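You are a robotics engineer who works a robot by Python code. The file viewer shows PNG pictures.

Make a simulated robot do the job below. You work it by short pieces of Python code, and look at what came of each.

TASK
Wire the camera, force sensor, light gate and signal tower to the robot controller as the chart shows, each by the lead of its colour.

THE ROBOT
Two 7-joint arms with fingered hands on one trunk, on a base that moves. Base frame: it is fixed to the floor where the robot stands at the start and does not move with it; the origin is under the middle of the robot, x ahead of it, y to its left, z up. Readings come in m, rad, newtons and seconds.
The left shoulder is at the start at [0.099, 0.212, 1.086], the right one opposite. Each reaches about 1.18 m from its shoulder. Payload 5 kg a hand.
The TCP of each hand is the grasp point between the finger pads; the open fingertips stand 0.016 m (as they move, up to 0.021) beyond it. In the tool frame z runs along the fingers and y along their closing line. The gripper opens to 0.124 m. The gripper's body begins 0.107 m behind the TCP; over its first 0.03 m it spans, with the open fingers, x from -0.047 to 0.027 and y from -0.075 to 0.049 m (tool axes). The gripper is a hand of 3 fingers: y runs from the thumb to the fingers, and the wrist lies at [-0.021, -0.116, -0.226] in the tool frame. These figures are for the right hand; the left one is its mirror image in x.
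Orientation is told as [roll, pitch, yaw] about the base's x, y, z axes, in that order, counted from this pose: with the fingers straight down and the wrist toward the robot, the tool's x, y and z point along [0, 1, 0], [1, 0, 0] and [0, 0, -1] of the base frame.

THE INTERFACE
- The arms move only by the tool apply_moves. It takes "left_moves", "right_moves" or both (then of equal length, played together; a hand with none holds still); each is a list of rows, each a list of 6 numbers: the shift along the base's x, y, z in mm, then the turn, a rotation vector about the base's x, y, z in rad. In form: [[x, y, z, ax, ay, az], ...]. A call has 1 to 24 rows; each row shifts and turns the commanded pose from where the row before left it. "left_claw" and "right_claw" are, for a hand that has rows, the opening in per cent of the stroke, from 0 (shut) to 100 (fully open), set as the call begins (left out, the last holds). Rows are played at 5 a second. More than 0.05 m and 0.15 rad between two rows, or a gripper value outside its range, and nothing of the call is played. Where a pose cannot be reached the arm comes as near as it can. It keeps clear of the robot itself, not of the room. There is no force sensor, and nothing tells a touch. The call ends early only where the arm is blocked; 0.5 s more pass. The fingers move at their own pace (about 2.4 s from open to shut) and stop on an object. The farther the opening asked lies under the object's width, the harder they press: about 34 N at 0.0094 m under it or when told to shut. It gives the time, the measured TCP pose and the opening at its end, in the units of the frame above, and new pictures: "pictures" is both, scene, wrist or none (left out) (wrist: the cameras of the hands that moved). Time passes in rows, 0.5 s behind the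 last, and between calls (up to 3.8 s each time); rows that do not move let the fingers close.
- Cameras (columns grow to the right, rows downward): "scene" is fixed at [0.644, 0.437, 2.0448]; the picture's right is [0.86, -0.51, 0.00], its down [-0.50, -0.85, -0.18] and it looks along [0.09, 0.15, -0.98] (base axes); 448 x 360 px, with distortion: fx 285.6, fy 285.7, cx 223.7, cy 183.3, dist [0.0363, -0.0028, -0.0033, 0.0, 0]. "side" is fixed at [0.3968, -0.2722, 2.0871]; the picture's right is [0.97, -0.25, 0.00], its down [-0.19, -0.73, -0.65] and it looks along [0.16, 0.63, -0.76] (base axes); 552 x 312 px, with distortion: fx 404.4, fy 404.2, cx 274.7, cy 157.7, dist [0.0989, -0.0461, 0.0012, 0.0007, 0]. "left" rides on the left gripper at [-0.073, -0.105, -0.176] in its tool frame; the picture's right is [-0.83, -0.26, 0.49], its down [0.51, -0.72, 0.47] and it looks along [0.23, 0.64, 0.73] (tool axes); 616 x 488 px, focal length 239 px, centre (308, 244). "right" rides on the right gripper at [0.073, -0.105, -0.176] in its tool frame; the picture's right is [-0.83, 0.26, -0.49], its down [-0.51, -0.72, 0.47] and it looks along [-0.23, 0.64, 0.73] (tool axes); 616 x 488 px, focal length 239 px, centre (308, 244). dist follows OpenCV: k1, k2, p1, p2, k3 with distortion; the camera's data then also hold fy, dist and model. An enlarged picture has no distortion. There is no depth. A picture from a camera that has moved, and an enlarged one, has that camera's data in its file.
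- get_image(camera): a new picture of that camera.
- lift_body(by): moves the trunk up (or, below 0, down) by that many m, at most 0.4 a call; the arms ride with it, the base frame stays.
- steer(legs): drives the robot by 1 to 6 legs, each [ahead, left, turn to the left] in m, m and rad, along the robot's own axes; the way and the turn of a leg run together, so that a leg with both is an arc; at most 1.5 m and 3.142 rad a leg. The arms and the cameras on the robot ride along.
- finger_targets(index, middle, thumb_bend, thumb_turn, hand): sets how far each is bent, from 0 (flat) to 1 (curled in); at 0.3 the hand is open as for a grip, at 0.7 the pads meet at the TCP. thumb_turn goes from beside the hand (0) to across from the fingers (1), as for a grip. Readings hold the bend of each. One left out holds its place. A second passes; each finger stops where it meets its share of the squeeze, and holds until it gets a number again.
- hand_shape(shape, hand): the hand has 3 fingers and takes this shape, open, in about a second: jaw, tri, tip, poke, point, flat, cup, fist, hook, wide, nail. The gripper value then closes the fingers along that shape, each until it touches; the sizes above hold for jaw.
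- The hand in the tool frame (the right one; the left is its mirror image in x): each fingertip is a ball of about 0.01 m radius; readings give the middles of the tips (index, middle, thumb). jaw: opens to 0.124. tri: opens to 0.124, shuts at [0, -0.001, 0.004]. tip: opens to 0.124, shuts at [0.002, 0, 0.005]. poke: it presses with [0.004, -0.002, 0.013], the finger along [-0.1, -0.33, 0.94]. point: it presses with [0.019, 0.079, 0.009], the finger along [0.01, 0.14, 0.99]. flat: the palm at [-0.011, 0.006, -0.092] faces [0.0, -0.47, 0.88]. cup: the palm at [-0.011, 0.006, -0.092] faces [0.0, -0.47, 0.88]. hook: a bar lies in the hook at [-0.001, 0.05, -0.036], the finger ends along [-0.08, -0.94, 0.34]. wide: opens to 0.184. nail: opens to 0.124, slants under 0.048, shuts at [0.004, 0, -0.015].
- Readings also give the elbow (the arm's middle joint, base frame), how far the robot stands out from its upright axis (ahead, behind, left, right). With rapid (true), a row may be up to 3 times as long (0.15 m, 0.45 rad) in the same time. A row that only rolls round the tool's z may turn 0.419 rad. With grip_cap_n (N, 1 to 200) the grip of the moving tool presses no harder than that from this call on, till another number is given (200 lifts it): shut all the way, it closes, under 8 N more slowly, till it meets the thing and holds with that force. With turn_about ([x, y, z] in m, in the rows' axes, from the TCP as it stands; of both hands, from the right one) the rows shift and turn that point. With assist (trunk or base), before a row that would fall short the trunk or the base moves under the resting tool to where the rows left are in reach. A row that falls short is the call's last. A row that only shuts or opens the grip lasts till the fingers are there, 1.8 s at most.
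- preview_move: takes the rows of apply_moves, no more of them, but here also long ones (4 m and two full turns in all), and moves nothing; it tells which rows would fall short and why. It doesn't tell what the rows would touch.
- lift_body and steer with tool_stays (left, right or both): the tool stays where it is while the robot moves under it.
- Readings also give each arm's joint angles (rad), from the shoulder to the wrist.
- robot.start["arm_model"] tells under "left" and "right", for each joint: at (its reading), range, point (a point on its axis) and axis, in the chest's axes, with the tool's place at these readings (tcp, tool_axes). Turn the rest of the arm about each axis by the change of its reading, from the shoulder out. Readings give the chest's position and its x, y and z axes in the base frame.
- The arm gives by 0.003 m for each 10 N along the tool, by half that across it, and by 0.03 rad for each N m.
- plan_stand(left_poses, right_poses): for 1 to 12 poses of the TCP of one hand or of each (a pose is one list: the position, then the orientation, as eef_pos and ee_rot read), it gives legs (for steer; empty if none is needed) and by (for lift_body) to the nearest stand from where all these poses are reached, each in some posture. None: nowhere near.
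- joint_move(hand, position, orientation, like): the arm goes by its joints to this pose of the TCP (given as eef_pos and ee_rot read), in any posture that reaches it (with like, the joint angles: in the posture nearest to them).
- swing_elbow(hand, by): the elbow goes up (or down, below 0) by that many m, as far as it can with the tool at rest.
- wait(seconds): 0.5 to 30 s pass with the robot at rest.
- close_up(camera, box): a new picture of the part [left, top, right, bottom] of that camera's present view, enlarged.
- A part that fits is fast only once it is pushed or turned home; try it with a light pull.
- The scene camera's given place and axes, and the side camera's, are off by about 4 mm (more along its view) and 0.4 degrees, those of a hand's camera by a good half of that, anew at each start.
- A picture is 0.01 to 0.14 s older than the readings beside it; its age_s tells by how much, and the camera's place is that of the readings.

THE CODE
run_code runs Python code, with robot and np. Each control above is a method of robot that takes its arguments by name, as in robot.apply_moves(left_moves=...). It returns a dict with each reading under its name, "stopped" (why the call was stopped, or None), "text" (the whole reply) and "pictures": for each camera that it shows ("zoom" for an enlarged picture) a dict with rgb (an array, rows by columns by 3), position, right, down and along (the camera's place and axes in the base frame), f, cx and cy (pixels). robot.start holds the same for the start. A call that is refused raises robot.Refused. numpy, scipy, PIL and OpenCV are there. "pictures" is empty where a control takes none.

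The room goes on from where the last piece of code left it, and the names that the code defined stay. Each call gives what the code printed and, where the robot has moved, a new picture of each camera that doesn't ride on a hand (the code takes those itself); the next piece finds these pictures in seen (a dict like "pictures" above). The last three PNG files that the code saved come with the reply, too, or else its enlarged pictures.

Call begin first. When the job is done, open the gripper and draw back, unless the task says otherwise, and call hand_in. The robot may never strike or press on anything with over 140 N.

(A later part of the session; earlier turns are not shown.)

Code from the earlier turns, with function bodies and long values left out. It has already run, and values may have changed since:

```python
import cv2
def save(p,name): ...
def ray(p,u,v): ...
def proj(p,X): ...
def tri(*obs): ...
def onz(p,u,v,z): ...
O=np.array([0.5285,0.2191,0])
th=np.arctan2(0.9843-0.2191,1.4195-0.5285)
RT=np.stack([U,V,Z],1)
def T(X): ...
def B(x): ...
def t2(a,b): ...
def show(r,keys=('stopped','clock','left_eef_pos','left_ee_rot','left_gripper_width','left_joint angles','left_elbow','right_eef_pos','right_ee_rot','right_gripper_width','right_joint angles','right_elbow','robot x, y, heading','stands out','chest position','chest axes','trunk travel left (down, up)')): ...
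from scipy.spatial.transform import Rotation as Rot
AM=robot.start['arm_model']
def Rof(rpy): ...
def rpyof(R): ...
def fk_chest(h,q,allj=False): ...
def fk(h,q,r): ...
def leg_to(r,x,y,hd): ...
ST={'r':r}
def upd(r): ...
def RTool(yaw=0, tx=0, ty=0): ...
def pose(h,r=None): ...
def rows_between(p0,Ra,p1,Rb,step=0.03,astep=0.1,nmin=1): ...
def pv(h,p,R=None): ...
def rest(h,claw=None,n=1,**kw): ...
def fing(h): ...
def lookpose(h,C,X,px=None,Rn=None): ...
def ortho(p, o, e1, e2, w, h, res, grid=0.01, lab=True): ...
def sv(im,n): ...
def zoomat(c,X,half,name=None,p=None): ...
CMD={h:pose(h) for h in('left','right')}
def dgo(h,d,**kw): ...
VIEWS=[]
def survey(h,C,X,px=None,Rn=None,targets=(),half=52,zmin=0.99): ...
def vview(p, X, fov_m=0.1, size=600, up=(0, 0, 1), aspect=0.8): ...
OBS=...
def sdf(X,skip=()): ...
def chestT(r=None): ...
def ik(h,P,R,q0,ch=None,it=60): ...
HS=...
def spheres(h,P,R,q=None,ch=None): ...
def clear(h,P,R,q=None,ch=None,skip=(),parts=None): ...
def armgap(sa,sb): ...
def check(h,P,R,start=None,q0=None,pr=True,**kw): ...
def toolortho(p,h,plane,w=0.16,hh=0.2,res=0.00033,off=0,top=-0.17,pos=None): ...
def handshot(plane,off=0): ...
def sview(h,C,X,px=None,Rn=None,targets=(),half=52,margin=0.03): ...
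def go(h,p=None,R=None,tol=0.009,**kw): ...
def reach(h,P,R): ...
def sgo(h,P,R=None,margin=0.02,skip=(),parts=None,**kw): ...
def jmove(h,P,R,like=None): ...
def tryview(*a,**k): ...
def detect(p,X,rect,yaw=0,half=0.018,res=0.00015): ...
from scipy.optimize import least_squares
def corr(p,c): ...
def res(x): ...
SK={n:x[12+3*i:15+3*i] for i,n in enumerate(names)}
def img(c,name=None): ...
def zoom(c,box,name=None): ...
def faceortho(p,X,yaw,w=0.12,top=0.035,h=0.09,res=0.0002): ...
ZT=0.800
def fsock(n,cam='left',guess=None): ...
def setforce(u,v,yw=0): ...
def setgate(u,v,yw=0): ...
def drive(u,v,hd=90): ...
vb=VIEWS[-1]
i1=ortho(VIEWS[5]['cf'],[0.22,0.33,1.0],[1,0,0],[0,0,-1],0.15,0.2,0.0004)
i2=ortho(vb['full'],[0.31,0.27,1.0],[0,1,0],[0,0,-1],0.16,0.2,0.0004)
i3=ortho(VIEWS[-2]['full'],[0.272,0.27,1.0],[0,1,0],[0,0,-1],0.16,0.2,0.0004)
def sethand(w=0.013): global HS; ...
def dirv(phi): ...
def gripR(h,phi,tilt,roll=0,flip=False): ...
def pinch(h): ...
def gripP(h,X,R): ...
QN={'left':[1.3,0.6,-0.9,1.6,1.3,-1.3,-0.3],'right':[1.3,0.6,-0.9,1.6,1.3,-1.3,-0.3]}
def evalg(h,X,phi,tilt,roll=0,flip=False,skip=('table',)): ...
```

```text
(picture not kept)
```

```python
DIM={'round':dict(L=0.026,D=0.013,pin=0.009,pd=0.006,rl=0.010,r0=0.0085,r1=0.0052),'flat':dict(L=0.025,W=0.015,H=0.011,pin=0.0125,pw=0.012,ph=0.008,rl=0.010,r0=0.0085,r1=0.0052)}
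KIND={'red':'round','yellow':'round','green':'flat','blue':'flat'}
ang=np.linspace(0,2*np.pi,32,endpoint=False)
def ring(x,d): return np.stack([np.full_like(ang,x),d/2*np.cos(ang),d/2*np.sin(ang)],1)
def rrect(x,w,h,r):
    a=np.linspace(0,np.pi/2,4);o=[]
    for sx,sy in((1,1),(-1,1),(-1,-1),(1,-1)):
        o+=[[x,sx*(w/2-r+r*np.cos(t)),sy*(h/2-r+r*np.sin(t))] for t in a]
    return np.array(o)
def parts(kind,d=None):
    d=d or DIM[kind];L=d['L'];c=0.0007
    rel=np.vstack([ring(-L,d['r0']),ring(-L-d['rl'],d['r1'])])
    if kind=='round':
        body=np.vstack([ring(0,d['D']-2*c),ring(-c,d['D']),ring(-L+c,d['D']),ring(-L,d['D']-2*c)])
        pin=np.vstack([ring(0,d['pd']),ring(d['pin']-0.002,d['pd']),ring(d['pin'],d['pd']*0.4)])
    else:
        body=np.vstack([rrect(0,d['W']-2*c,d['H']-2*c,0.0004),rrect(-c,d['W'],d['H'],0.001),rrect(-L+c,d['W'],d['H'],0.001),rrect(-L,d['W']-2*c,d['H']-2*c,0.0004)])
        pin=np.vstack([rrect(0,d['pw'],d['ph'],0.0002),rrect(d['pin']-0.002,d['pw'],d['ph'],0.0002),rrect(d['pin'],d['pw'],0.0025,0.0002)])
    return body,rel,pin
def cmask(im,col):
    hsv=cv2.cvtColor(cv2.GaussianBlur(im,(0,0),0.8),cv2.COLOR_RGB2HSV).astype(int);h,s,v=hsv[...,0]*2,hsv[...,1],hsv[...,2]
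    m={'red':((h<16)|(h>345))&(s>130)&(v>25),'yellow':(h>34)&(h<62)&(s>150)&(v>30),'green':(h>105)&(h<155)&(s>95)&(v>20),'blue':(h>212)&(h<245)&(s>135)&(v>25)}[col]
    return cv2.morphologyEx(m.astype(np.uint8),cv2.MORPH_OPEN,np.ones((3,3),np.uint8))
def hullpx(p,pts,X,R):
    uv=proj(p,(pts@R.T+X)@RT.T+O);return uv[cv2.convexHull(uv.astype(np.float32),returnPoints=False)[:,0]]
def sdpoly(H,q):
    e=np.roll(H,-1,0)-H;l=np.linalg.norm(e,axis=1);k=l>1e-6;H=H[k];e=e[k]/l[k,None];n=np.stack([e[:,1],-e[:,0]],1)
    if ((H.mean(0)-H)*n).sum(1).mean()>0:n=-n
    return (q@n.T-(H*n).sum(1)).max(1)
def contour(p,col,X,R,rad=0.03):
    m=cmask(p['rgb'],col);cs,_=cv2.findContours(m,cv2.RETR_EXTERNAL,cv2.CHAIN_APPROX_NONE)
    q=np.vstack([c[:,0] for c in cs]+[np.zeros((0,2))]).astype(float);H,W=m.shape
    c=X-R[:,0]*0.015;sc_=p['f']/((B(c)-p['position'])@p['along'])
    q=q[(np.linalg.norm(q-proj(p,B(c)),axis=1)<rad*sc_)&(q[:,0]>1)&(q[:,1]>1)&(q[:,0]<W-2)&(q[:,1]<H-2)]
    return q[::2],sc_
def fitplug(ps,col,X,R,sig=(0.01,0.01,0.01,0.3,0.3,0.3),scales=(3,1.2,0.5,0.25),dims=(),rad=0.03):
    kind=KIND[col];X=np.array(X,float);sig=np.array(sig,float);cs=[contour(p,col,X,R,rad) for p in ps];d0=dict(DIM[kind])
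    if kind=='round': sig[3]=1e-4
    def un(x):
        R2=R@Rot.from_rotvec(x[3:6]).as_matrix();d=dict(d0);d.update({k:d0[k]+x[6+i] for i,k in enumerate(dims)})
        return X+x[:3]+(R2[:,0]-R[:,0])*0.013,R2,d
    def dist(x):
        X2,R2,d=un(x);b,r_,_=parts(kind,d)
        return np.concatenate([(np.minimum(sdpoly(hullpx(p,b,X2,R2),q),sdpoly(hullpx(p,r_,X2,R2),q))+0.4)/s*1000 for p,(q,s) in zip(ps,cs)])
    x=np.zeros(6+len(dims));sg=np.r_[sig,[0.002]*len(dims)]
    for s in scales:
        def f(x):
            e=dist(x)/s;e=np.sign(e)*np.sqrt(np.where(e<0,e*e/(1+e*e),4*e*e/(4+e*e))+1e-12)
            return np.r_[e*0.5,x/sg]
        x=least_squares(f,x,x_scale=np.r_[[0.001]*3,[0.05]*3,[0.001]*len(dims)],diff_step=None,max_nfev=40).x
    X2,R2,d=un(x);e=dist(x)
    if dims: print({k:round(d[k]*1000,2) for k in dims})
    return X2,R2,(len(e),round(float((abs(e)<0.3).mean()),2))
def overlay(p,col,X,R,fov=0.075,size=420,extra=()):
    v=vview(p,X-R[:,0]*0.01,fov,size,up=(0,0,1) if abs((T(p['position'])-X)[2])/np.linalg.norm(T(p['position'])-X)<0.93 else (0,1,0));im=v['rgb'].copy()
    for pt in parts(KIND[col]):
        H=hullpx(v,pt,X,R)
        for a,b in zip(H,np.roll(H,-1,0)):
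            n=max(1,int(np.linalg.norm(b-a)/5))
            for t in np.arange(n)/n: cv2.circle(im,tuple(int(round(k)) for k in a+(b-a)*t),0,(0,255,255),-1)
    for e in extra: cv2.drawMarker(im,tuple(int(round(k)) for k in proj(v,B(e))),(255,0,255),cv2.MARKER_CROSS,9,1)
    return im
def plugR(phi,pitch=0,roll=0): return Rot.from_euler('ZYX',[phi,-pitch,roll],degrees=True).as_matrix()
def pang(R): a=Rot.from_matrix(R).as_euler('ZYX',degrees=True);return np.round([a[0],-a[1],a[2]],1)
ims=[]
X,R,i=fitplug([VIEWS[2]['cz'][0],VIEWS[3]['cz'][0]],'green',[0.077,0.078,0.807],plugR(257,0,90),dims=('L','W','H','rl','r0','r1'));print(X,pang(R),i);ims+=[overlay(p,'green',X,R,size=300) for p in(VIEWS[2]['cz'][0],VIEWS[3]['cz'][0])]
X,R,i=fitplug([VIEWS[2]['cz'][1]],'yellow',[0.027,0.263,0.8065],plugR(173),sig=(.01,.01,.0003,.3,.02,.3),dims=('L','D','rl','r0','r1'));print(X,pang(R),i);ims+=[overlay(VIEWS[2]['cz'][1],'yellow',X,R,size=300)]
X,R,i=fitplug([VIEWS[-2]['z'][2],VIEWS[2]['cz'][2]],'red',[0.064,0.435,0.8065],plugR(131),dims=('L','D','rl','r0','r1'));print(X,pang(R),i);ims+=[overlay(VIEWS[2]['cz'][2],'red',X,R,size=300)]
sv(np.hstack(ims),'a.png')
```

```text
{'L': np.float64(26.47), 'W': np.float64(16.79), 'H': np.float64(13.92), 'rl': np.float64(11.48), 'r0': np.float64(8.64), 'r1': np.float64(5.29)}
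[0.0768 0.0787 0.8125] [-104.5    1.7   99.2] (542, 0.33)
{'L': np.float64(27.85), 'D': np.float64(13.0), 'rl': np.float64(12.77), 'r0': np.float64(8.31), 'r1': np.float64(5.65)}
[0.0252 0.2634 0.8065] [173.    0.1   0. ] (207, 0.73)
{'L': np.float64(27.51), 'D': np.float64(13.62), 'rl': np.float64(10.67), 'r0': np.float64(9.54), 'r1': np.float64(6.29)}
[0.065  0.447  0.7873] [130.2   2.3   0. ] (382, 0.59)
at 230 s; pictures: a.png
```

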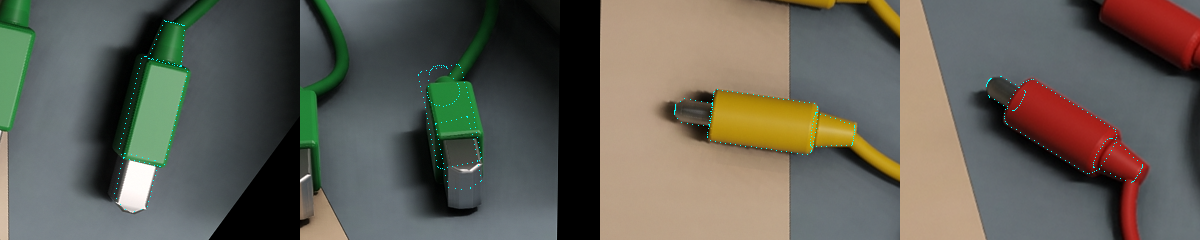

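```python
def cmask(im,col):
    hsv=cv2.cvtColor(cv2.GaussianBlur(im,(0,0),0.8),cv2.COLOR_RGB2HSV).astype(int);h,s,v=hsv[...,0]*2,hsv[...,1],hsv[...,2]
    m={'red':((h<14)|(h>345))&(s>135)&(v>25),'yellow':(h>36)&(h<62)&(s>160)&(v>30),'green':(h>108)&(h<150)&(s>62)&(v>20)&((s>100)|(v>110)),'blue':(h>212)&(h<245)&(s>140)&(v>25)}[col]
    return cv2.morphologyEx(m.astype(np.uint8),cv2.MORPH_OPEN,np.ones((3,3),np.uint8))
def disk(d): d=max(1,int(round(d)))|1;return cv2.getStructuringElement(cv2.MORPH_ELLIPSE,(d,d))
def contour(p,col,X,R,rad=0.03):
    m=cmask(p['rgb'],col);cs,_=cv2.findContours(m,cv2.RETR_EXTERNAL,cv2.CHAIN_APPROX_NONE)
    q=np.vstack([c[:,0] for c in cs]+[np.zeros((0,2))]).astype(int);H,W=m.shape
    c=X-R[:,0]*0.015;sc_=p['f']/((B(c)-p['position'])@p['along'])
    keep=cv2.dilate(cv2.morphologyEx(m,cv2.MORPH_OPEN,disk(0.0056*sc_)),disk(0.003*sc_))
    q=q[(np.linalg.norm(q-proj(p,B(c)),axis=1)<rad*sc_)&(q[:,0]>1)&(q[:,1]>1)&(q[:,0]<W-2)&(q[:,1]<H-2)]
    q=q[keep[q[:,1],q[:,0]]>0]
    return q[::2].astype(float),sc_
def fitplug(ps,col,X,R,sig=(0.01,0.01,0.01,0.3,0.3,0.3),scales=(2.5,1.0,0.4,0.22),dims=(),rad=0.03,so=0.5):
    kind=KIND[col];X=np.array(X,float);sig=np.array(sig,float);cs=[contour(p,col,X,R,rad) for p in ps];d0=dict(DIM[kind]);n=len(ps)
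    if kind=='round': sig[3]=1e-4
    def un(x,fd):
        R2=R@Rot.from_rotvec(x[3:6]).as_matrix();d=dict(d0);d.update({k:d0[k]+x[6+2*n+i]*fd for i,k in enumerate(dims)})
        return X+x[:3]+(R2[:,0]-R[:,0])*0.013,R2,d
    def dist(x,fd=1):
        X2,R2,d=un(x,fd);b,r_,_=parts(kind,d);o=[]
        for i,(p,(q,s)) in enumerate(zip(ps,cs)):
            if len(q)==0: continue
            qq=q+x[6+2*i:8+2*i]*s
            o.append((np.minimum(sdpoly(hullpx(p,b,X2,R2),qq),sdpoly(hullpx(p,r_,X2,R2),qq))+0.4)/s*1000)
        return np.concatenate(o)
    x=np.zeros(6+2*n+len(dims));sg=np.r_[sig,[so/1000]*(2*n),[0.002]*len(dims)]
    for s in scales:
        def f(x):
            e=dist(x,s<0.5)/s;e=np.sign(e)*np.sqrt(np.where(e<0,e*e/(1+e*e),4*e*e/(4+e*e))+1e-12)
            return np.r_[e*0.5,x/sg]
        x=least_squares(f,x,x_scale=np.r_[[0.001]*3,[0.05]*3,[0.001]*(2*n+len(dims))],max_nfev=40).x
    X2,R2,d=un(x,1);e=dist(x)
    if dims: print({k:round(float(d[k])*1000,2) for k in dims})
    return X2,R2,(len(e),round(float((abs(e)<0.3).mean()),2),(x[6:6+2*n]*1000).round(1))
ims=[]
X,R,i=fitplug([VIEWS[2]['cz'][0],VIEWS[3]['cz'][0]],'green',[0.076,0.078,0.807],plugR(257,0,90),dims=('L','W','H','rl','r0','r1'),scales=(1,0.4,0.22));print(X,pang(R),i);ims+=[overlay(p,'green',X,R,size=300) for p in(VIEWS[2]['cz'][0],VIEWS[3]['cz'][0])]
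X,R,i=fitplug([VIEWS[2]['cz'][1]],'yellow',[0.027,0.263,0.8065],plugR(173),sig=(.01,.01,.0003,.3,.02,.3),dims=('L','D','rl','r0','r1'));print(X,pang(R),i);ims+=[overlay(VIEWS[2]['cz'][1],'yellow',X,R,size=300)]
X,R,i=fitplug([vb['z'][0]],'blue',[0.3335,0.4675,0.807],plugR(161,0,90),sig=(.01,.01,.0003,.1,.02,.3),dims=('L','W','H','rl','r0','r1'),rad=0.024);print(X,pang(R),i);ims+=[overlay(vb['z'][0],'blue',X,R,size=300)]
sv(np.hstack(ims),'a.png')
```

```text
{'L': 25.45, 'W': 15.84, 'H': 11.71, 'rl': 11.58, 'r0': 9.07, 'r1': 5.69}
[0.0775 0.0778 0.8078] [-105.3    0.9   91.8] (376, 0.8, array([-0.1, -0.3,  0.1,  0.4]))
{'L': 26.09, 'D': 12.78, 'rl': 10.0, 'r0': 8.92, 'r1': 5.21}
[0.0253 0.2635 0.8065] [173.2   0.2  -0. ] (138, 0.99, array([-0., -0.]))
{'L': 25.31, 'W': 15.78, 'H': 11.67, 'rl': 10.16, 'r0': 8.94, 'r1': 6.12}
[0.3317 0.4691 0.8073] [160.6   1.4  88.8] (135, 0.96, array([-0., -0.]))
at 230 s; pictures: a.png
```

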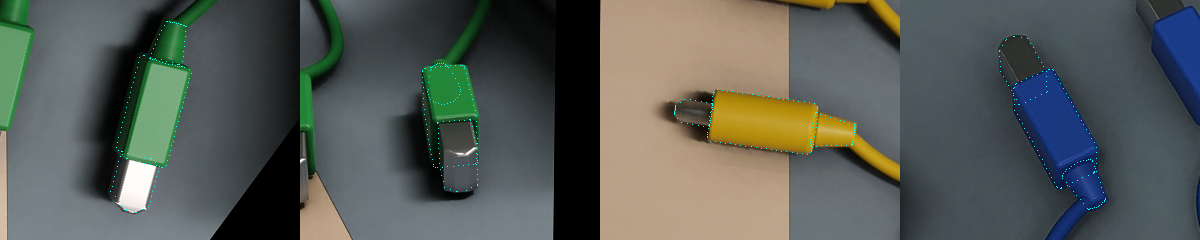

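```python
DIM['flat'].update(L=0.0253,W=0.0158,H=0.0117,r0=0.009,r1=0.0056);DIM['round'].update(L=0.026,D=0.0128,r0=0.009,r1=0.0053)
def locate(cam,col,X,phi,roll=0,zc=None,half=52):
    kind=KIND[col];zc=zc or (ZT+0.0064 if kind=='round' else ZT+(0.0079 if abs(roll)>45 else 0.0059))
    X=np.array([X[0],X[1],zc]);z=zoomat(cam,X-dirv(phi)*0.012,half)
    X,R,i=fitplug([z],col,X,plugR(phi,0,roll),sig=(.01,.01,.0002,.05,.03,.3),scales=(5,2.5,1,0.4,0.22),rad=0.028)
    print(col,X,pang(R),i);return X,R,z
def width(h,w,**kw): return rest(h,w/0.124*100,2,**kw)
sethand(0.022)
Rg=gripR('left',131,24)
sgo('left',[0.06,0.35,1.0],Rg)
sgo('left',[0.05,0.46,0.885],Rg,settle=2,margin=0.015)
width('left',0.021);fing('left')
X1,R1,z=locate('left','red',[0.0945,0.459],131)
X2,R2,z2=locate('left','red',[0.063,0.436],131)
sv(np.hstack([overlay(z,'red',X1,R1),overlay(z2,'red',X2,R2)]),'a.png');img('left','b.png')
```

```text
left at [0.0635 0.3502 1.0027] err mm [3.5 0.2 2.7] rot deg [-0.   -0.08  0.05] w 0.0116 q [ 1.24  0.89 -0.97  1.66  0.99 -0.98 -0.31]
left at [0.0481 0.4574 0.8857] err mm [-1.9 -2.6  0.7] rot deg [0.21 0.03 0.1 ] w 0.0116 q [ 1.25  0.66 -1.02  1.16  1.07 -0.77 -0.61]
tip 0.0188 [0.62, 0.93, 0.64, 1.0] [[-0.0018, 0.0202, 0.0063], [0.0133, -0.0039, -0.0562], [-0.0001, -0.0205, 0.0028]]
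red [0.0931 0.4589 0.8072] [131.    3.1   0. ] (213, 0.88, array([0.7, 0.1]))
red [0.0625 0.4341 0.8074] [130.8   3.7   0. ] (270, 0.8, array([0.8, 0.1]))
at 235 s; pictures: scene, side, a.png, b.png
```

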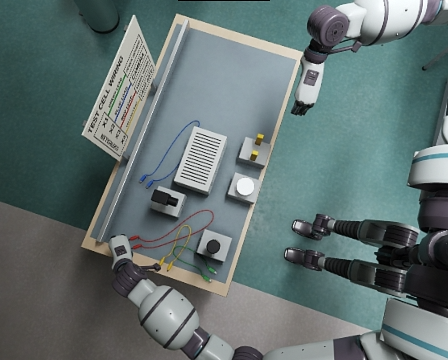

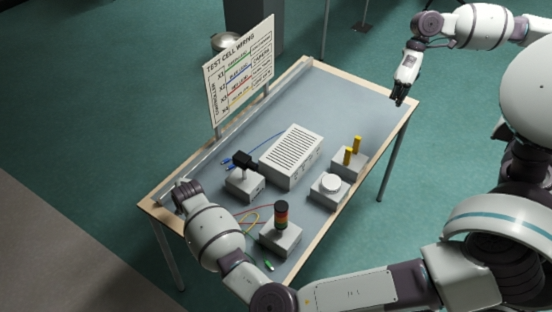

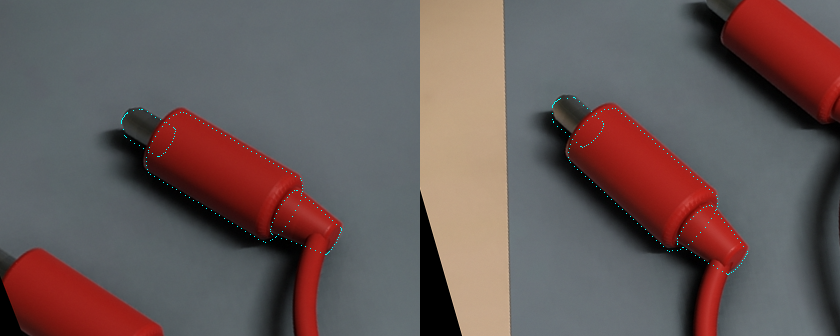

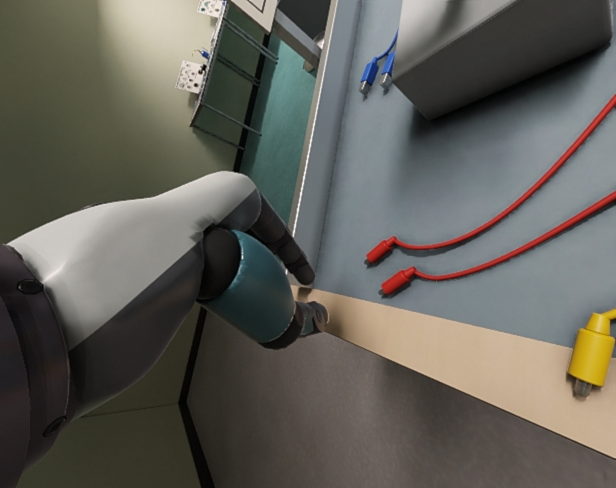

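```python
def sync(h,k=1.0):
    p,R=pose(h);p0,Ra=CMD[h]
    CMD[h]=(p0+k*(p-p0),Rot.from_rotvec(k*Rot.from_matrix(R@Ra.T).as_rotvec()).as_matrix()@Ra)
def tipsmid(h):
    f=np.array(ST['r'][h+'_fingertips']);return (f[0]+f[2])/2
def tipsT(h):
    P,R=pose(h);f=np.array(ST['r'][h+'_fingertips']);return f[[0,2]]@R.T+P
phi=131;Xp=X1-dirv(phi)*0.019;Xp[2]=ZT+0.0112
Pg=Xp-Rg@tipsmid('left')
sgo('left',Pg+[0,0,0.03],Rg,margin=0.005,settle=1);sync('left')
go('left',Pg+[0,0,0.012],Rg,step=0.006,settle=1);sync('left',0.6)
go('left',Pg+[0,0,0.002],Rg,step=0.004,settle=1);fing('left');print(tipsT('left'),Xp)
z=zoomat('left',Xp,52);save(z,'a.png')
zs=zoomat('scene',Xp,37);save(zs,'b.png')
```

```text
left at [0.1085 0.4442 0.8461] err mm [2.2 0.3 0.4] rot deg [0.21 0.03 0.1 ] w 0.0188 q [ 1.2   0.61 -1.04  1.2   0.94 -0.75 -0.48]
left at [0.1051 0.4445 0.8288] err mm [-1.3  0.6  1.1] rot deg [ 0.09  0.08 -0.35] w 0.0188 q [ 1.19  0.6  -1.04  1.17  0.95 -0.72 -0.51]
left at [0.107  0.4441 0.8191] err mm [0.6 0.2 1.4] rot deg [ 0.16 -0.17  0.28] w 0.0192 q [ 1.18  0.59 -1.04  1.15  0.94 -0.71 -0.5 ]
tip 0.0192 [0.62, 0.93, 0.64, 1.0] [[-0.0018, 0.0202, 0.0063], [0.0133, -0.0039, -0.0562], [-0.0001, -0.0205, 0.0028]]
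[[0.1216 0.4581 0.8127]
 [0.0909 0.4314 0.8164]] [0.1056 0.4445 0.8112]
at 238 s; pictures: scene, side, a.png, b.png
```

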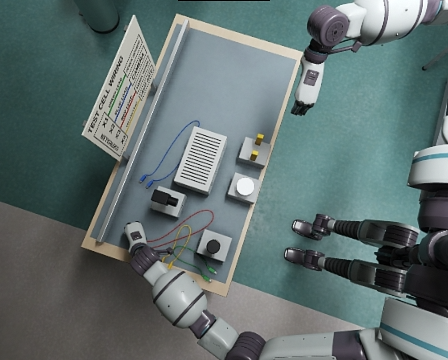

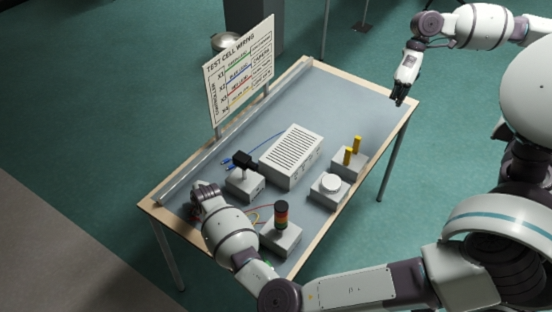

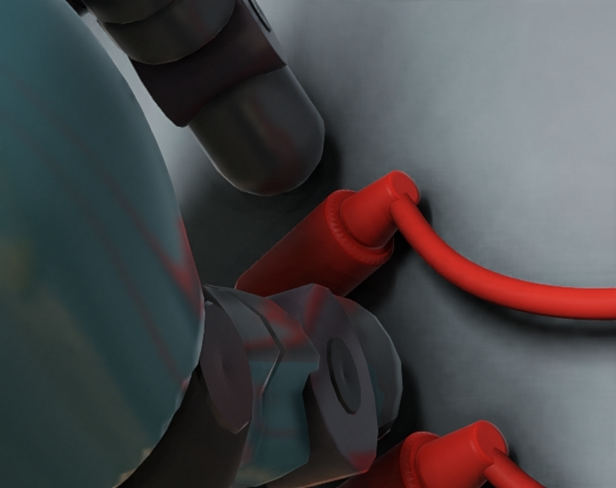

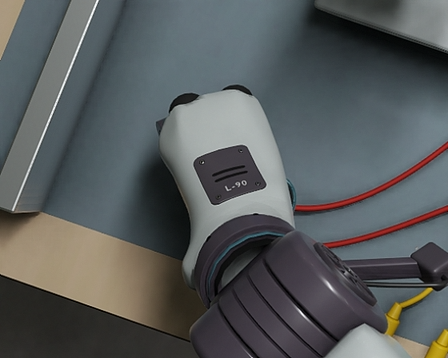

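```python
Rg=gripR('left',131,24,-3)
Pg=Xp-Rg@np.array([-0.001,0,0.0048]);sync('left',0.7)
go('left',Pg+[0,0,-0.0004],Rg,step=0.002,settle=1);fing('left');print(tipsT('left'))
rest('left',0,4,grip_cap_n=8);fing('left');print(tipsT('left'))
a=zoomat('left',Xp,52)
rest('left',0,3,grip_cap_n=25);fing('left');print(tipsT('left'))
b=zoomat('left',Xp,52)
dgo('left',[0,0,30],step=0.006,settle=1);fing('left')
c=zoomat('left',Xp+[0,0,0.03],52)
sv(np.hstack([cv2.resize(k['rgb'],None,fx=0.7,fy=0.7) for k in(a,b,c)]),'a.png')
```

```text
left at [0.1052 0.4435 0.8167] err mm [-0.9 -0.1  1.1] rot deg [-0.52  0.26 -0.25] w 0.0193 q [ 1.16  0.6  -1.03  1.16  0.98 -0.66 -0.53]
tip 0.0193 [0.62, 0.93, 0.64, 1.0] [[-0.0018, 0.0202, 0.0063], [0.0133, -0.0039, -0.0562], [0.0002, -0.0201, 0.0031]]
[[0.1202 0.4575 0.8111]
 [0.0892 0.4315 0.8131]]
tip 0.0047 [0.67, 0.98, 0.68, 1.0] [[-0.0028, 0.0104, 0.0053], [0.0125, -0.0053, -0.0663], [0.0002, -0.0131, 0.0034]]
[[0.1142 0.4522 0.8126]
 [0.095  0.4383 0.8143]]
tip 0.0021 [0.7, 0.95, 0.72, 1.0] [[-0.0042, 0.0082, 0.0053], [0.0118, -0.0049, -0.0599], [0.0025, -0.0069, 0.0008]]
[[0.1134 0.4486 0.8144]
 [0.0989 0.4418 0.8204]]
left at [0.1041 0.4431 0.8437] err mm [-2.  -0.5 -1.9] rot deg [-0.34 -0.04 -0.25] w 0.0 q [ 1.19  0.63 -1.03  1.21  0.98 -0.7  -0.5 ]
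tip 0.0 [0.71, 0.97, 0.71, 1.0] [[-0.0035, 0.0036, 0.0041], [0.0122, -0.0036, -0.0658], [0.0007, -0.0083, 0.0024]]
at 244 s; pictures: scene, side, a.png
```

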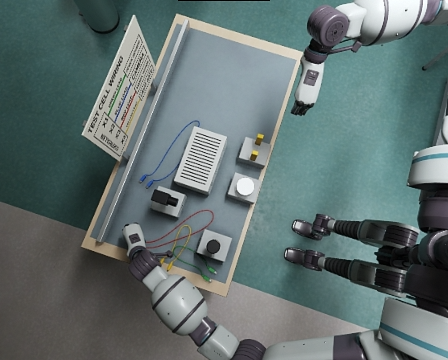

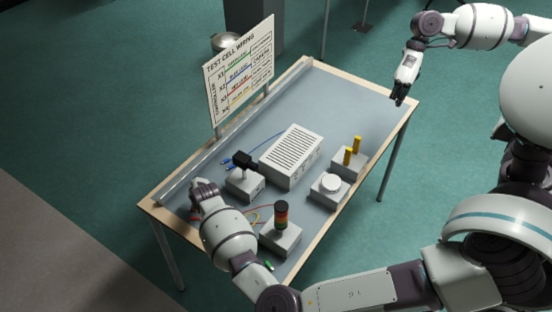

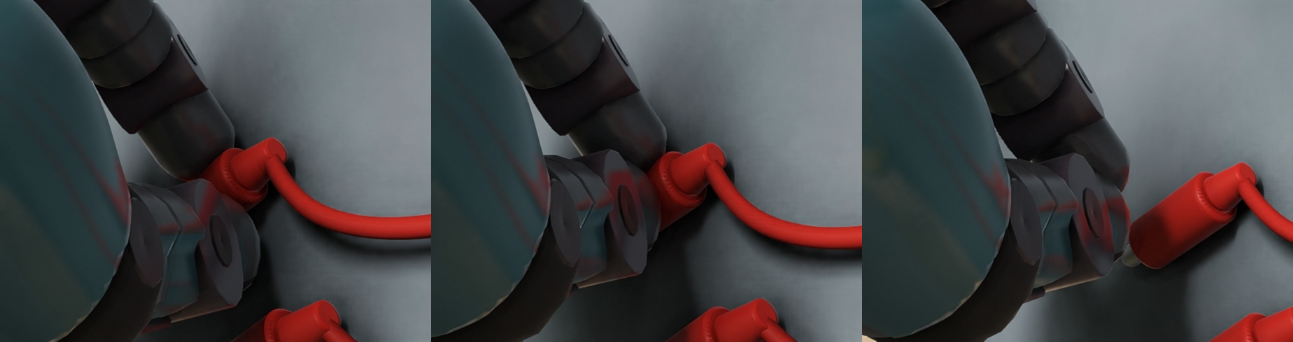

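```python
width('left',0.023,grip_cap_n=10)
X1,R1,z=locate('left','red',X1,131)
Xp=X1-dirv(phi)*0.018;Xp[2]=ZT+0.0112;Pg=Xp-Rg@np.array([-0.001,0,0.0048]);sync('left',0.7)
go('left',Pg+[0,0,0.002],Rg,step=0.006,settle=1,quiet=True)
for k in range(7):
    dgo('left',[0,0,-1],step=0.001,quiet=True)
    t=tipsT('left');print(k,'cmd %.4f meas %.4f'%(CMD['left'][0][2],pose('left')[0][2]),t[:,2],ST['r']['left_bend'],ST['r']['left_gripper_width'])
    if pose('left')[0][2]-CMD['left'][0][2]>0.003: break
z=zoomat('left',Xp,52);save(z,'a.png')
```

```text
red [0.0912 0.4571 0.8067] [126.7   1.    0. ] (219, 0.75, array([0.2, 0.1]))
0 cmd 0.8170 meas 0.8175 [0.8133 0.8138] [0.62, 0.93, 0.62, 1.0] 0.0234
1 cmd 0.8160 meas 0.8186 [0.8144 0.8139] [0.62, 0.93, 0.63, 1.0] 0.0214
2 cmd 0.8150 meas 0.8182 [0.814 0.814] [0.62, 0.93, 0.63, 1.0] 0.0216
at 249 s; pictures: scene, side, a.png
```

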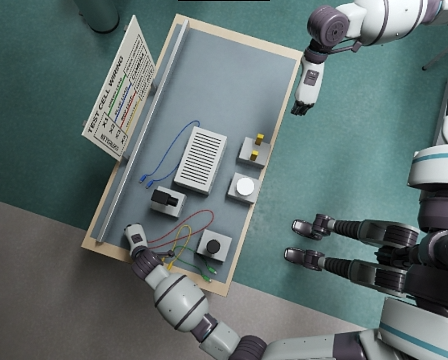

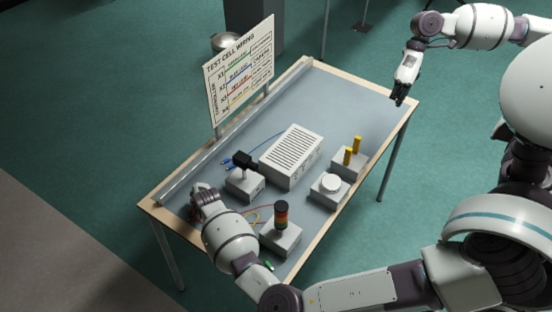

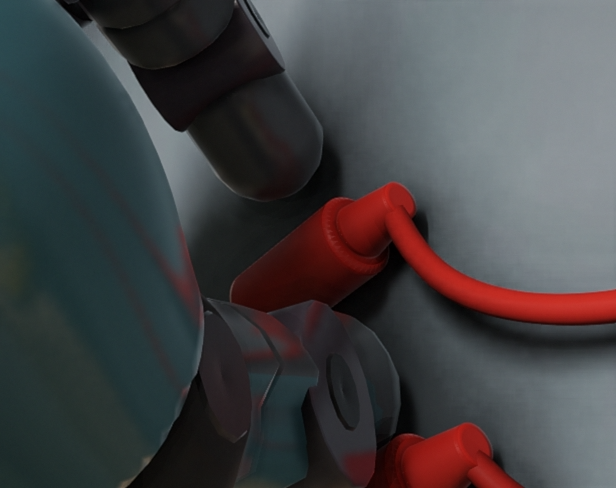

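```python
dgo('left',[0,0,60],step=0.015)
sgo('left',[0.03,0.3,1.05]);sgo('left',[-0.08,0.1,1.15],RTool(-40))
ZT=0.8007
def sethand(w=0.013):
    global HS
    d=(w-0.013)/2
    HS=[([0.0025,-0.0172-d,-0.0165],0.0105,'tips'),([0.005,0.0166+d,-0.0155],0.0105,'tips'),([0.002,-0.045-d,-0.024],0.0145,'thumb1'),([0.002,-0.05-0.8*d,-0.045],0.012,'thumb2'),([0.003,-0.054-0.6*d,-0.064],0.017,'thumb3'),([0.008,-0.044-0.3*d,-0.09],0.023,'thumb4'),
    ([0.006,0.037+d,-0.018],0.0125,'idx1'),([0.007,0.057+0.7*d,-0.044],0.0145,'idx2'),([0.011,0.047+0.35*d,-0.072],0.012,'idx3'),([0.017,0.037,-0.1],0.014,'idx4'),
    ([-0.017,0.036,-0.035],0.0145,'mid'),([-0.015,0.002,-0.036],0.013,'mid'),([-0.016,0.036,-0.068],0.012,'mid'),([-0.02,0.034,-0.1],0.018,'mid'),
    ([-0.003,0.0,-0.122],0.034,'palm'),([-0.005,-0.04,-0.14],0.038,'palm'),([-0.012,-0.08,-0.18],0.036,'palm'),([-0.021,-0.116,-0.226],0.055,'wrist'),([0.075,-0.108,-0.18],0.02,'cam'),([0.045,-0.125,-0.21],0.018,'cam')]
sethand()
def pinch(h): return np.array([0.004*(1 if h=='right' else -1),0,-0.012])
def chest_at(u,v,hd,z=None):
    c,C=chestT();X,Y,H=ST['r']['robot x, y, heading'];b=T([X,Y,0]);Rz=Rot.from_euler('z',np.radians(hd)-(H-th)).as_matrix()
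    return Rz@(c-b)+[u,v,0],Rz@C
def margin(h,q): rg=np.array(AM[h]['range']);return float(np.minimum(q-rg[:,0],rg[:,1]-q).min())
def evals(h,X,phi,tilt,st,q0=None,roll=0,flip=True,pr=True):
    R=gripR(h,phi,tilt,roll,flip);P=gripP(h,X,R);ch=chest_at(*st);q,e=ik(h,P,R,q0 if q0 is not None else [1.3,0.7,-1.1,1.8,0.5,-1.5,1.8],ch=ch,it=150)
    c=clear(h,P,R,q,ch=ch,skip=('table',),parts=('tips','idx1','thumb1'))
    if pr:print(h,st,c,'e %.3f m %.2f'%(e,margin(h,q)),q.round(2))
    return q,e,c
for st in[(0.36,-0.47,90),(0.1,-0.47,90),(0.1,-0.47,60),(-0.1,-0.45,45),(0.0,-0.45,60),(-0.3,-0.3,30),(-0.45,0.2,0)]:
    for n in('X1','X4','T','C'):
        print(n,end=' ');evals('right',SK[n]+[0,-0.021,0],90,8,st)
sv(np.zeros((8,8,3),np.uint8),'a.png')
```

```text
left at [0.1046 0.4439 0.8768] err mm [1.1 1.4 1.8] rot deg [-0.17  0.03  0.16] w 0.0222 q [ 1.2   0.64 -1.01  1.25  0.96 -0.75 -0.47]
left at [0.0297 0.3041 1.0486] err mm [-0.3  4.1 -1.4] rot deg [-0.17  0.03  0.16] w 0.0222 q [ 1.2   1.04 -0.91  1.81  1.06 -0.96 -0.29]
left at [-0.082   0.1014  1.1523] err mm [-2.   1.4  2.3] rot deg [ 0.    0.   -0.19] w 0.0222 q [ 1.11  1.54 -0.74  2.    1.76 -1.04 -0.29]
X1 right (0.36, -0.47, 90) (0.0073, 'ctl', 'idx2') e 0.000 m 0.01 [ 1.4   0.37 -1.61  1.63  0.84 -2.    2.88]
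X4 right (0.36, -0.47, 90) (0.0112, 'ctl', 'idx3') e 0.000 m 0.01 [ 1.2   0.66 -1.35  1.78  0.61 -2.    2.62]
T right (0.36, -0.47, 90) (0.0109, 'tower', 'idx2') e 0.079 m 0.01 [ 1.35 -0.05 -1.68  1.5   0.97 -2.    2.99]
C right (0.36, -0.47, 90) (0.0017, 'col', 'fore') e 0.000 m 0.01 [ 1.33  0.02 -1.41  1.14  0.62 -2.    2.63]
X1 right (0.1, -0.47, 90) (0.0073, 'ctl', 'idx2') e 0.000 m 0.01 [ 0.91  0.73 -0.94  1.8   0.36 -2.    2.31]
X4 right (0.1, -0.47, 90) (0.0112, 'ctl', 'idx3') e 0.000 m 0.29 [ 0.98  1.01 -1.05  1.75  0.53 -1.72  2.27]
T right (0.1, -0.47, 90) (0.0109, 'tower', 'idx2') e 0.050 m 0.01 [ 1.31  0.53 -1.64  2.    0.84 -2.    2.99]
C right (0.1, -0.47, 90) (-0.0153, 'col', 'fore') e 0.000 m 0.01 [ 1.13  0.46 -1.12  1.5   0.4  -2.    2.37]
X1 right (0.1, -0.47, 60) (0.0073, 'ctl', 'idx2') e 0.000 m 0.12 [ 1.15  0.19 -1.25  1.48  0.26 -1.89  2.12]
X4 right (0.1, -0.47, 60) (0.0112, 'ctl', 'idx3') e 0.000 m 0.31 [ 1.22  0.38 -1.23  1.42  0.35 -1.7   2.  ]
T right (0.1, -0.47, 60) (0.0109, 'tower', 'idx2') e 0.000 m 0.03 [ 1.47 -0.03 -1.89  1.77  0.89 -1.98  2.97]
C right (0.1, -0.47, 60) (-0.0278, 'col', 'fore') e 0.000 m 0.17 [ 1.21 -0.14 -1.29  1.1   0.24 -1.84  2.14]
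X1 right (-0.1, -0.45, 45) (0.0073, 'ctl', 'idx2') e 0.000 m 0.42 [ 1.27  0.13 -1.32  1.24  0.33 -1.59  1.88]
X4 right (-0.1, -0.45, 45) (0.0112, 'ctl', 'idx3') e 0.000 m 0.58 [ 1.35  0.17 -1.26  0.96  0.4  -1.33  1.68]
T right (-0.1, -0.45, 45) (0.0109, 'tower', 'idx2') e 0.000 m 0.01 [ 1.21  0.17 -1.59  1.83  0.39 -2.    2.34]
C right (-0.1, -0.45, 45) (-0.0314, 'col', 'fore') e 0.000 m 0.24 [ 1.29 -0.16 -1.35  0.98  0.3  -1.6   1.94]
X1 right (0.0, -0.45, 60) (0.0073, 'ctl', 'idx2') e 0.000 m 0.21 [ 1.19  0.35 -1.26  1.52  0.33 -1.79  2.08]
X4 right (0.0, -0.45, 60) (0.0112, 'ctl', 'idx3') e 0.000 m 0.43 [ 1.23  0.49 -1.21  1.37  0.39 -1.58  1.91]
T right (0.0, -0.45, 60) (0.0109, 'tower', 'idx2') e 0.000 m 0.01 [ 1.42  0.2  -1.82  1.91  0.75 -2.    2.85]
C right (0.0, -0.45, 60) (-0.0299, 'col', 'fore') e 0.000 m 0.20 [ 1.23  0.04 -1.28  1.22  0.29 -1.81  2.11]
X1 right (-0.3, -0.3, 30) (0.0073, 'ctl', 'idx2') e 0.000 m 0.59 [ 1.31  0.19 -1.32  1.17  0.39 -1.33  1.62]
X4 right (-0.3, -0.3, 30) (0.0112, 'ctl', 'idx3') e 0.000 m 0.41 [ 1.44  0.01 -1.26  0.51  0.53 -0.96  1.29]
T right (-0.3, -0.3, 30) (0.0109, 'tower', 'idx2') e 0.000 m 0.24 [ 1.11  0.43 -1.43  1.96  0.24 -1.76  1.93]
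C right (-0.3, -0.3, 30) (-0.033, 'col', 'fore') e 0.000 m 0.39 [ 1.3  -0.01 -1.38  1.14  0.34 -1.45  1.74]
X1 right (-0.45, 0.2, 0) (-0.006, 'col', 'fore') e 0.000 m 0.81 [ 1.34  0.41 -1.35  1.26  0.66 -0.94  1.06]
X4 right (-0.45, 0.2, 0) (0.0112, 'ctl', 'idx3') e 0.012 m 0.13 [ 1.5  -0.07 -1.26  0.17  1.11 -0.61  0.33]
T right (-0.45, 0.2, 0) (0.0109, 'tower', 'idx2') e 0.000 m 0.52 [ 1.1   0.95 -1.32  2.    0.47 -1.02  1.28]
C right (-0.45, 0.2, 0) (-0.0219, 'col', 'fore') e 0.000 m 0.81 [ 1.26  0.41 -1.4   1.6   0.46 -1.17  1.33]
at 255 s; pictures: scene, side, a.png
```

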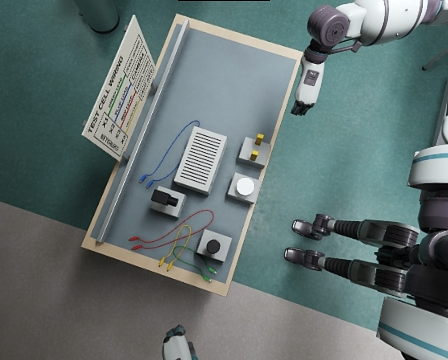

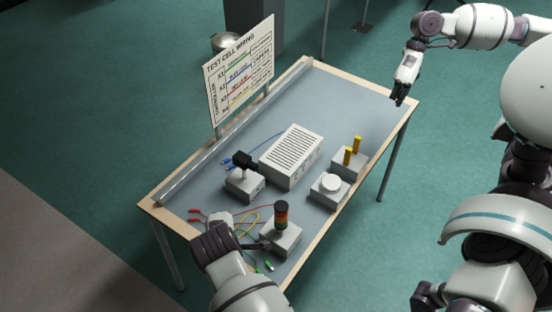

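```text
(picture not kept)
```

```python
for st in[(-0.33,-0.26,35),(-0.25,-0.33,50),(-0.33,-0.26,50)]:
    for n,X,ph,t in[('R1',[0.105,0.444,0.808],128,0),('Y1',[0.05,0.3,0.808],173,0),('G1',[0.08,0.095,0.808],255,0),('X3',SK['X3']+[0,-0.021,0],90,4),('X1',SK['X1']+[0,-0.021,0],90,4),('T',SK['T']+[0,-0.021,0],90,4)]:
        print(n,end=' ');evals('right',X,ph,t,st,q0=[1.3,0.3,-1.3,1.3,0.4,-1.4,1.0 if ph<200 else -0.5])
sv(np.zeros((8,8,3),np.uint8),'a.png')
```

```text
R1 right (-0.33, -0.26, 35) (0.0446, 'col', 'fore') e 0.000 m 0.19 [ 1.23 -0.21 -1.34  0.93  0.29 -1.18  1.19]
Y1 right (-0.33, -0.26, 35) (0.0028, 'col', 'fore') e 0.000 m 0.61 [ 1.2   0.2  -1.44  1.52  0.63 -0.96  0.55]
G1 right (-0.33, -0.26, 35) (-0.0585, 'col', 'fore') e 0.000 m 0.60 [ 1.08  0.41 -1.18  1.56  1.51 -1.4  -1.32]
X3 right (-0.33, -0.26, 35) (0.0051, 'ctl', 'idx2') e 0.000 m 0.66 [ 1.3   0.26 -1.1   0.92  0.37 -1.21  1.33]
X1 right (-0.33, -0.26, 35) (0.005, 'ctl', 'idx2') e 0.000 m 0.59 [ 1.21  0.32 -1.13  1.25  0.31 -1.42  1.48]
T right (-0.33, -0.26, 35) (0.009, 'tower', 'idx2') e 0.000 m 0.19 [ 0.95  0.55 -1.22  2.02  0.18 -1.82  1.77]
R1 right (-0.25, -0.33, 50) (0.0176, 'col', 'fore') e 0.000 m 0.28 [ 1.25 -0.12 -1.28  0.91  0.27 -1.26  1.31]
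Y1 right (-0.25, -0.33, 50) (-0.0158, 'col', 'fore') e 0.000 m 0.68 [ 1.18  0.28 -1.38  1.55  0.51 -1.04  0.76]
G1 right (-0.25, -0.33, 50) (-0.0584, 'col', 'fore') e 0.000 m 0.71 [ 1.    0.52 -1.11  1.67  1.44 -1.29 -1.11]
X3 right (-0.25, -0.33, 50) (0.0051, 'ctl', 'idx2') e 0.000 m 0.61 [ 1.21  0.5  -1.05  1.2   0.36 -1.4   1.53]
X1 right (-0.25, -0.33, 50) (0.005, 'ctl', 'idx2') e 0.000 m 0.43 [ 1.14  0.49 -1.07  1.43  0.3  -1.57  1.66]
T right (-0.25, -0.33, 50) (0.009, 'tower', 'idx2') e 0.000 m 0.03 [ 0.92  0.59 -1.21  2.08  0.2  -1.98  2.  ]
R1 right (-0.33, -0.26, 50) (0.0135, 'col', 'fore') e 0.000 m 0.50 [ 1.21  0.1  -1.26  1.17  0.29 -1.3   1.29]
Y1 right (-0.33, -0.26, 50) (-0.0062, 'col', 'fore') e 0.000 m 0.84 [ 1.16  0.48 -1.36  1.68  0.56 -0.98  0.7 ]
G1 right (-0.33, -0.26, 50) (-0.0585, 'col', 'fore') e 0.000 m 0.73 [ 0.99  0.7  -1.09  1.72  1.55 -1.28 -1.24]
X3 right (-0.33, -0.26, 50) (0.0051, 'ctl', 'idx2') e 0.000 m 0.72 [ 1.2   0.62 -1.02  1.18  0.42 -1.29  1.44]
X1 right (-0.33, -0.26, 50) (0.005, 'ctl', 'idx2') e 0.000 m 0.53 [ 1.12  0.64 -1.04  1.46  0.36 -1.47  1.6 ]
T right (-0.33, -0.26, 50) (0.009, 'tower', 'idx2') e 0.000 m 0.17 [ 0.84  0.81 -1.11  2.15  0.23 -1.84  1.94]
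at 255 s; pictures: a.png
```

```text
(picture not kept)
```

```python
drive(-0.33,-0.47,90)
drive(-0.33,-0.26,35)
for h in('left','right'):
    upd(robot.hand_shape(shape='nail',hand=h));width(h,0.024);fing(h)
show(ST['r']);print(pose('left'),pose('right'))
sv(np.zeros((8,8,3),np.uint8),'a.png')
```

```text
drive None [-0.3289 -0.4669  0.    ] 89.97805263764664
drive None [-0.24   -0.2774  0.    ] 35.71894943875768
nail 0.0248 [0.72, 0.93, 0.5, 1.0] [[-0.0058, 0.0222, -0.0152], [0.0132, -0.0037, -0.0569], [-0.0037, -0.0234, -0.0171]]
nail 0.0249 [0.72, 0.93, 0.5, 1.0] [[0.0046, 0.0222, -0.0156], [-0.0128, -0.004, -0.0555], [0.0033, -0.0232, -0.0164]]
stopped None
clock 273.5
left_eef_pos [0.2345, 0.5068, 1.1508]
left_ee_rot [0.0, -0.002, 0.636]
left_gripper_width 0.0248
left_joint angles [1.112, 1.536, -0.745, 1.997, 1.761, -1.044, -0.288]
left_elbow [-0.1208, 0.0911, 1.3304]
right_eef_pos [0.985, 0.2021, 1.141]
right_ee_rot [0.0, -0.002, 2.911]
right_gripper_width 0.0249
right_joint angles [1.047, 1.546, -0.705, 2.131, 2.149, -1.297, -1.054]
right_elbow [1.2175, -0.2282, 1.3331]
robot x, y, heading [0.5272, -0.1476, 1.333]
stands out [0.631, 0.26, 0.767, 0.77]
chest position [0.5325, -0.1315, 1.3457]
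chest axes [[0.2233, 0.9376, -0.2666], [-0.9728, 0.2317, 0.0], [0.0618, 0.2594, 0.9638]]
trunk travel left (down, up) [-0.524, 0.039]
(array([-0.0356,  0.4098,  1.1508]), array([[ 0.0735,  0.9973,  0.002 ],
       [ 0.9973, -0.0735, -0.0001],
       [ 0.    ,  0.002 , -1.    ]])) (array([ 0.3352, -0.3103,  1.141 ]), array([[-0.8077, -0.5896, -0.0012],
       [-0.5896,  0.8077,  0.0016],
       [ 0.    ,  0.002 , -1.    ]]))
at 274 s; pictures: scene, side, a.png
```

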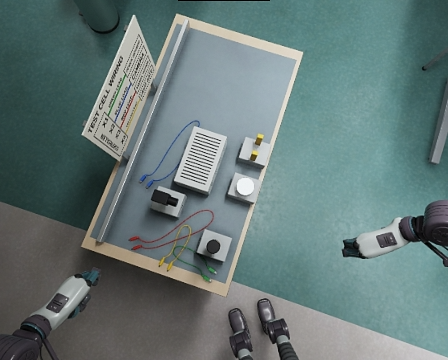

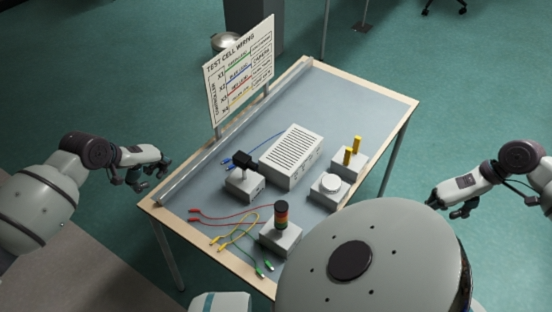

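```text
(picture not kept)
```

```python
def drive(u,v,hd=None,turn_first=False):
    def turn():
        d=th+np.radians(hd)-ST['r']['robot x, y, heading'][2]
        if abs(d)>0.02: r=upd(robot.steer(legs=[[0,0,float(d)]]));assert not r['stopped'],r['stopped']
    if hd is not None and turn_first: turn()
    p=B([u,v,0]);r=upd(robot.steer(legs=[leg_to(ST['r'],p[0],p[1],ST['r']['robot x, y, heading'][2])]));assert not r['stopped'],r['stopped']
    if hd is not None and not turn_first: turn()
    r=upd(robot.wait(seconds=0.5))
    for h in CMD: CMD[h]=pose(h)
    X,Y,H=r['robot x, y, heading'];print('drive',T([X,Y,0]),np.degrees(H-th))
drive(-0.33,-0.26)
sgo('left',[-0.25,0.5,1.15])
sgo('right',[0.3,0.05,1.17],RTool(-20))
sgo('right',[0.14,0.36,1.08],gripR('right',127,0,0,True))
print(T(ST['r']['right_elbow']))
sv(np.zeros((8,8,3),np.uint8),'a.png')
```

```text
drive [-0.3232 -0.2569  0.    ] 36.29190723388851
left at [-0.25    0.5019  1.1476] err mm [-0.   1.9 -2.4] rot deg [-0.11  0.01 -0.  ] w 0.0248 q [ 1.07  1.8  -0.87  1.87  2.12 -0.94 -0.73]
right at [0.3004 0.0494 1.1688] err mm [ 0.4 -0.6 -1.2] rot deg [ 0.11  0.14 -0.25] w 0.025 q [ 1.42  0.78 -0.91  1.96  1.15 -1.41  0.41]
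right at [0.1421 0.3628 1.0791] err mm [ 2.1  2.8 -0.9] rot deg [ 0.06 -0.17  0.09] w 0.025 q [ 1.49  0.04 -1.2   1.48  0.55 -1.65  1.17]
[ 0.1858 -0.1325  1.1843]
at 284 s; pictures: scene, side, a.png
```

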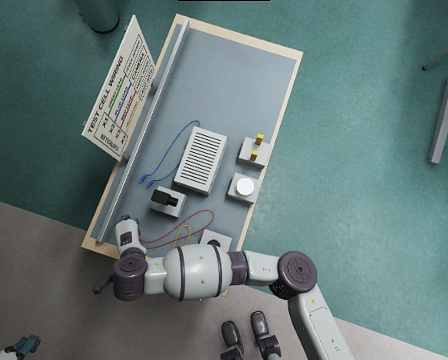

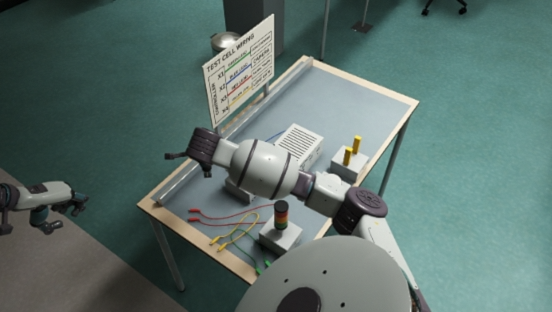

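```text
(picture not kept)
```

```python
sethand(0.024)
Rg=gripR('right',127,0,0,True)
sgo('right',[0.115,0.42,0.87],Rg,settle=2,margin=0.02);print(clear('right',*pose('right'),ST['r']['right_joint angles']))
X1,R1,z=locate('right','red',X1,127)
X2,R2,z2=locate('right','red',X2,131)
sv(np.hstack([overlay(z,'red',X1,R1),overlay(z2,'red',X2,R2)]),'a.png')
P,R=lookpose('left',np.array([-0.17,0.56,0.95]),[0.1,0.44,0.82],(430,280),RTool(-90-20));print(P,R);check('left',P,R);print(reach('left',P,R))
```

```text
right at [0.1134 0.4201 0.8686] err mm [-1.6  0.1 -1.4] rot deg [ 0.06 -0.17  0.09] w 0.025 q [ 1.44 -0.09 -1.54  1.15  0.54 -1.28  1.35]
(0.053, 'col', 'fore')
red [0.0934 0.456  0.807 ] [126.   -0.2  -0. ] (159, 0.79, array([ 0.1, -0.1]))
red [0.0619 0.4309 0.807 ] [129.3  -0.4  -0. ] (165, 0.78, array([ 0.1, -0.1]))
[0.0391 0.571  0.897 ] [[ 0.2805  0.6859  0.6715]
 [ 0.9587 -0.1656 -0.2313]
 [-0.0474  0.7086 -0.704 ]]
check left (0.0248, 'rail', 'tips') ikerr 0.0000 arms (0.087, 'idx2', 'cam') q [ 0.94  0.93 -0.81  0.95  2.77 -1.03 -1.79]
(True, 'every row is in reach\nleft fingertips at the last pose, as now bent (base frame): [[0.193, 0.677, 0.923], [0.142, 0.674, 0.932], [0.162, 0.663, 0.892]]')
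at 286 s; pictures: scene, side, a.png
```

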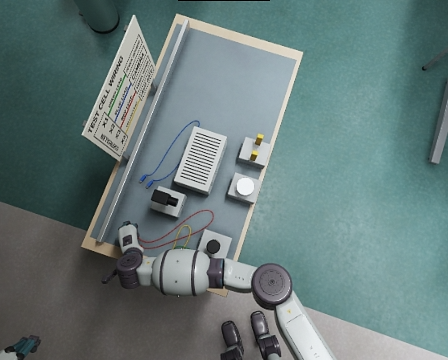

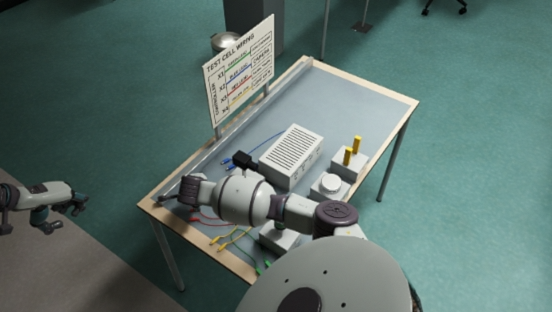

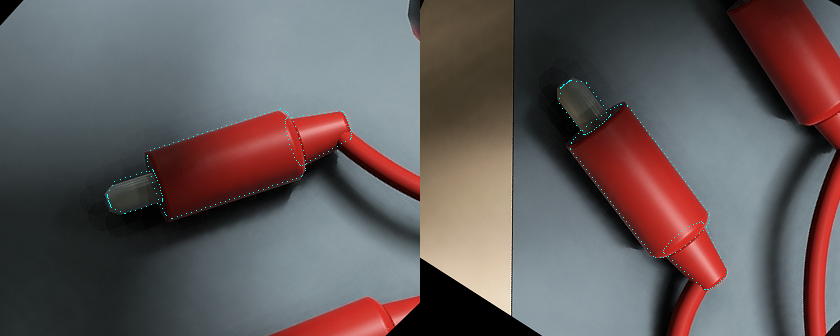

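```python
P,R=lookpose('left',np.array([-0.21,0.57,0.97]),[0.1,0.44,0.82],(430,280),RTool(-90-20));sgo('left',P,R,settle=1)
upd(robot.hand_shape(shape='tip',hand='right'));width('right',0.022);fing('right')
phi=126;Rg=gripR('right',phi,0,-2,True)
Xp=X1-dirv(phi)*0.015;Xp[2]=ZT+0.0108;Pg=Xp-Rg@np.array([0.001,0,0.0045])
go('right',Pg+[0,0,0.025],Rg,settle=1);sync('right')
go('right',Pg+[0,0,0.008],Rg,step=0.006,settle=1);sync('right',0.6)
go('right',Pg,Rg,step=0.003,settle=1);print(tipsT('right'))
a=vview(zoomat('left',Xp,52),Xp,0.1,500)['rgb']
rest('right',0,4,grip_cap_n=4);fing('right');print(tipsT('right'))
b=vview(zoomat('left',Xp,52),Xp,0.1,500)['rgb']
dgo('right',[0,0,12],step=0.004,settle=1);fing('right')
c=vview(zoomat('left',Xp,52),Xp,0.1,500)['rgb']
sv(np.hstack([a,b,c]),'a.png')
```

```text
left at [0.0009 0.5837 0.9166] err mm [ 1.9 -1.2 -0.9] rot deg [ 0.17  0.08 -0.02] w 0.0248 q [ 0.81  0.95 -0.56  1.01  2.6  -1.06 -1.7 ]
tip 0.0206 [0.62, 0.93, 0.64, 1.0] [[0.0025, 0.0197, 0.0046], [-0.0126, -0.0035, -0.0571], [-0.0001, -0.0203, 0.0024]]
right at [0.1029 0.4459 0.8404] err mm [ 0.2  2.9 -0.6] rot deg [-0.11 -0.23  0.17] w 0.0219 q [ 1.4  -0.16 -1.56  1.03  0.47 -1.23  1.38]
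right at [0.1023 0.441  0.8218] err mm [-0.4 -2.  -2.2] rot deg [ 0.16 -0.03 -0.16] w 0.0219 q [ 1.38 -0.16 -1.56  1.02  0.45 -1.22  1.4 ]
right at [0.1011 0.4432 0.8171] err mm [-1.6  0.3  1.1] rot deg [ 0.16 -0.03 -0.16] w 0.022 q [ 1.37 -0.17 -1.56  1.    0.45 -1.21  1.39]
[[0.1157 0.4569 0.8132]
 [0.0828 0.4302 0.8141]]
tip 0.0058 [0.67, 0.98, 0.68, 1.0] [[0.0036, 0.0122, 0.0043], [-0.0127, -0.004, -0.0659], [-0.0006, -0.0147, 0.0026]]
[[0.1093 0.4533 0.8131]
 [0.0899 0.4341 0.8138]]
right at [0.1023 0.4423 0.8285] err mm [-0.4 -0.6  0.5] rot deg [ 0.23 -0.12 -0.28] w 0.0057 q [ 1.39 -0.16 -1.57  1.02  0.47 -1.22  1.4 ]
tip 0.0057 [0.67, 0.98, 0.68, 1.0] [[0.0036, 0.0122, 0.0043], [-0.0127, -0.004, -0.0659], [-0.0006, -0.0147, 0.0026]]
at 299 s; pictures: scene, side, a.png
```

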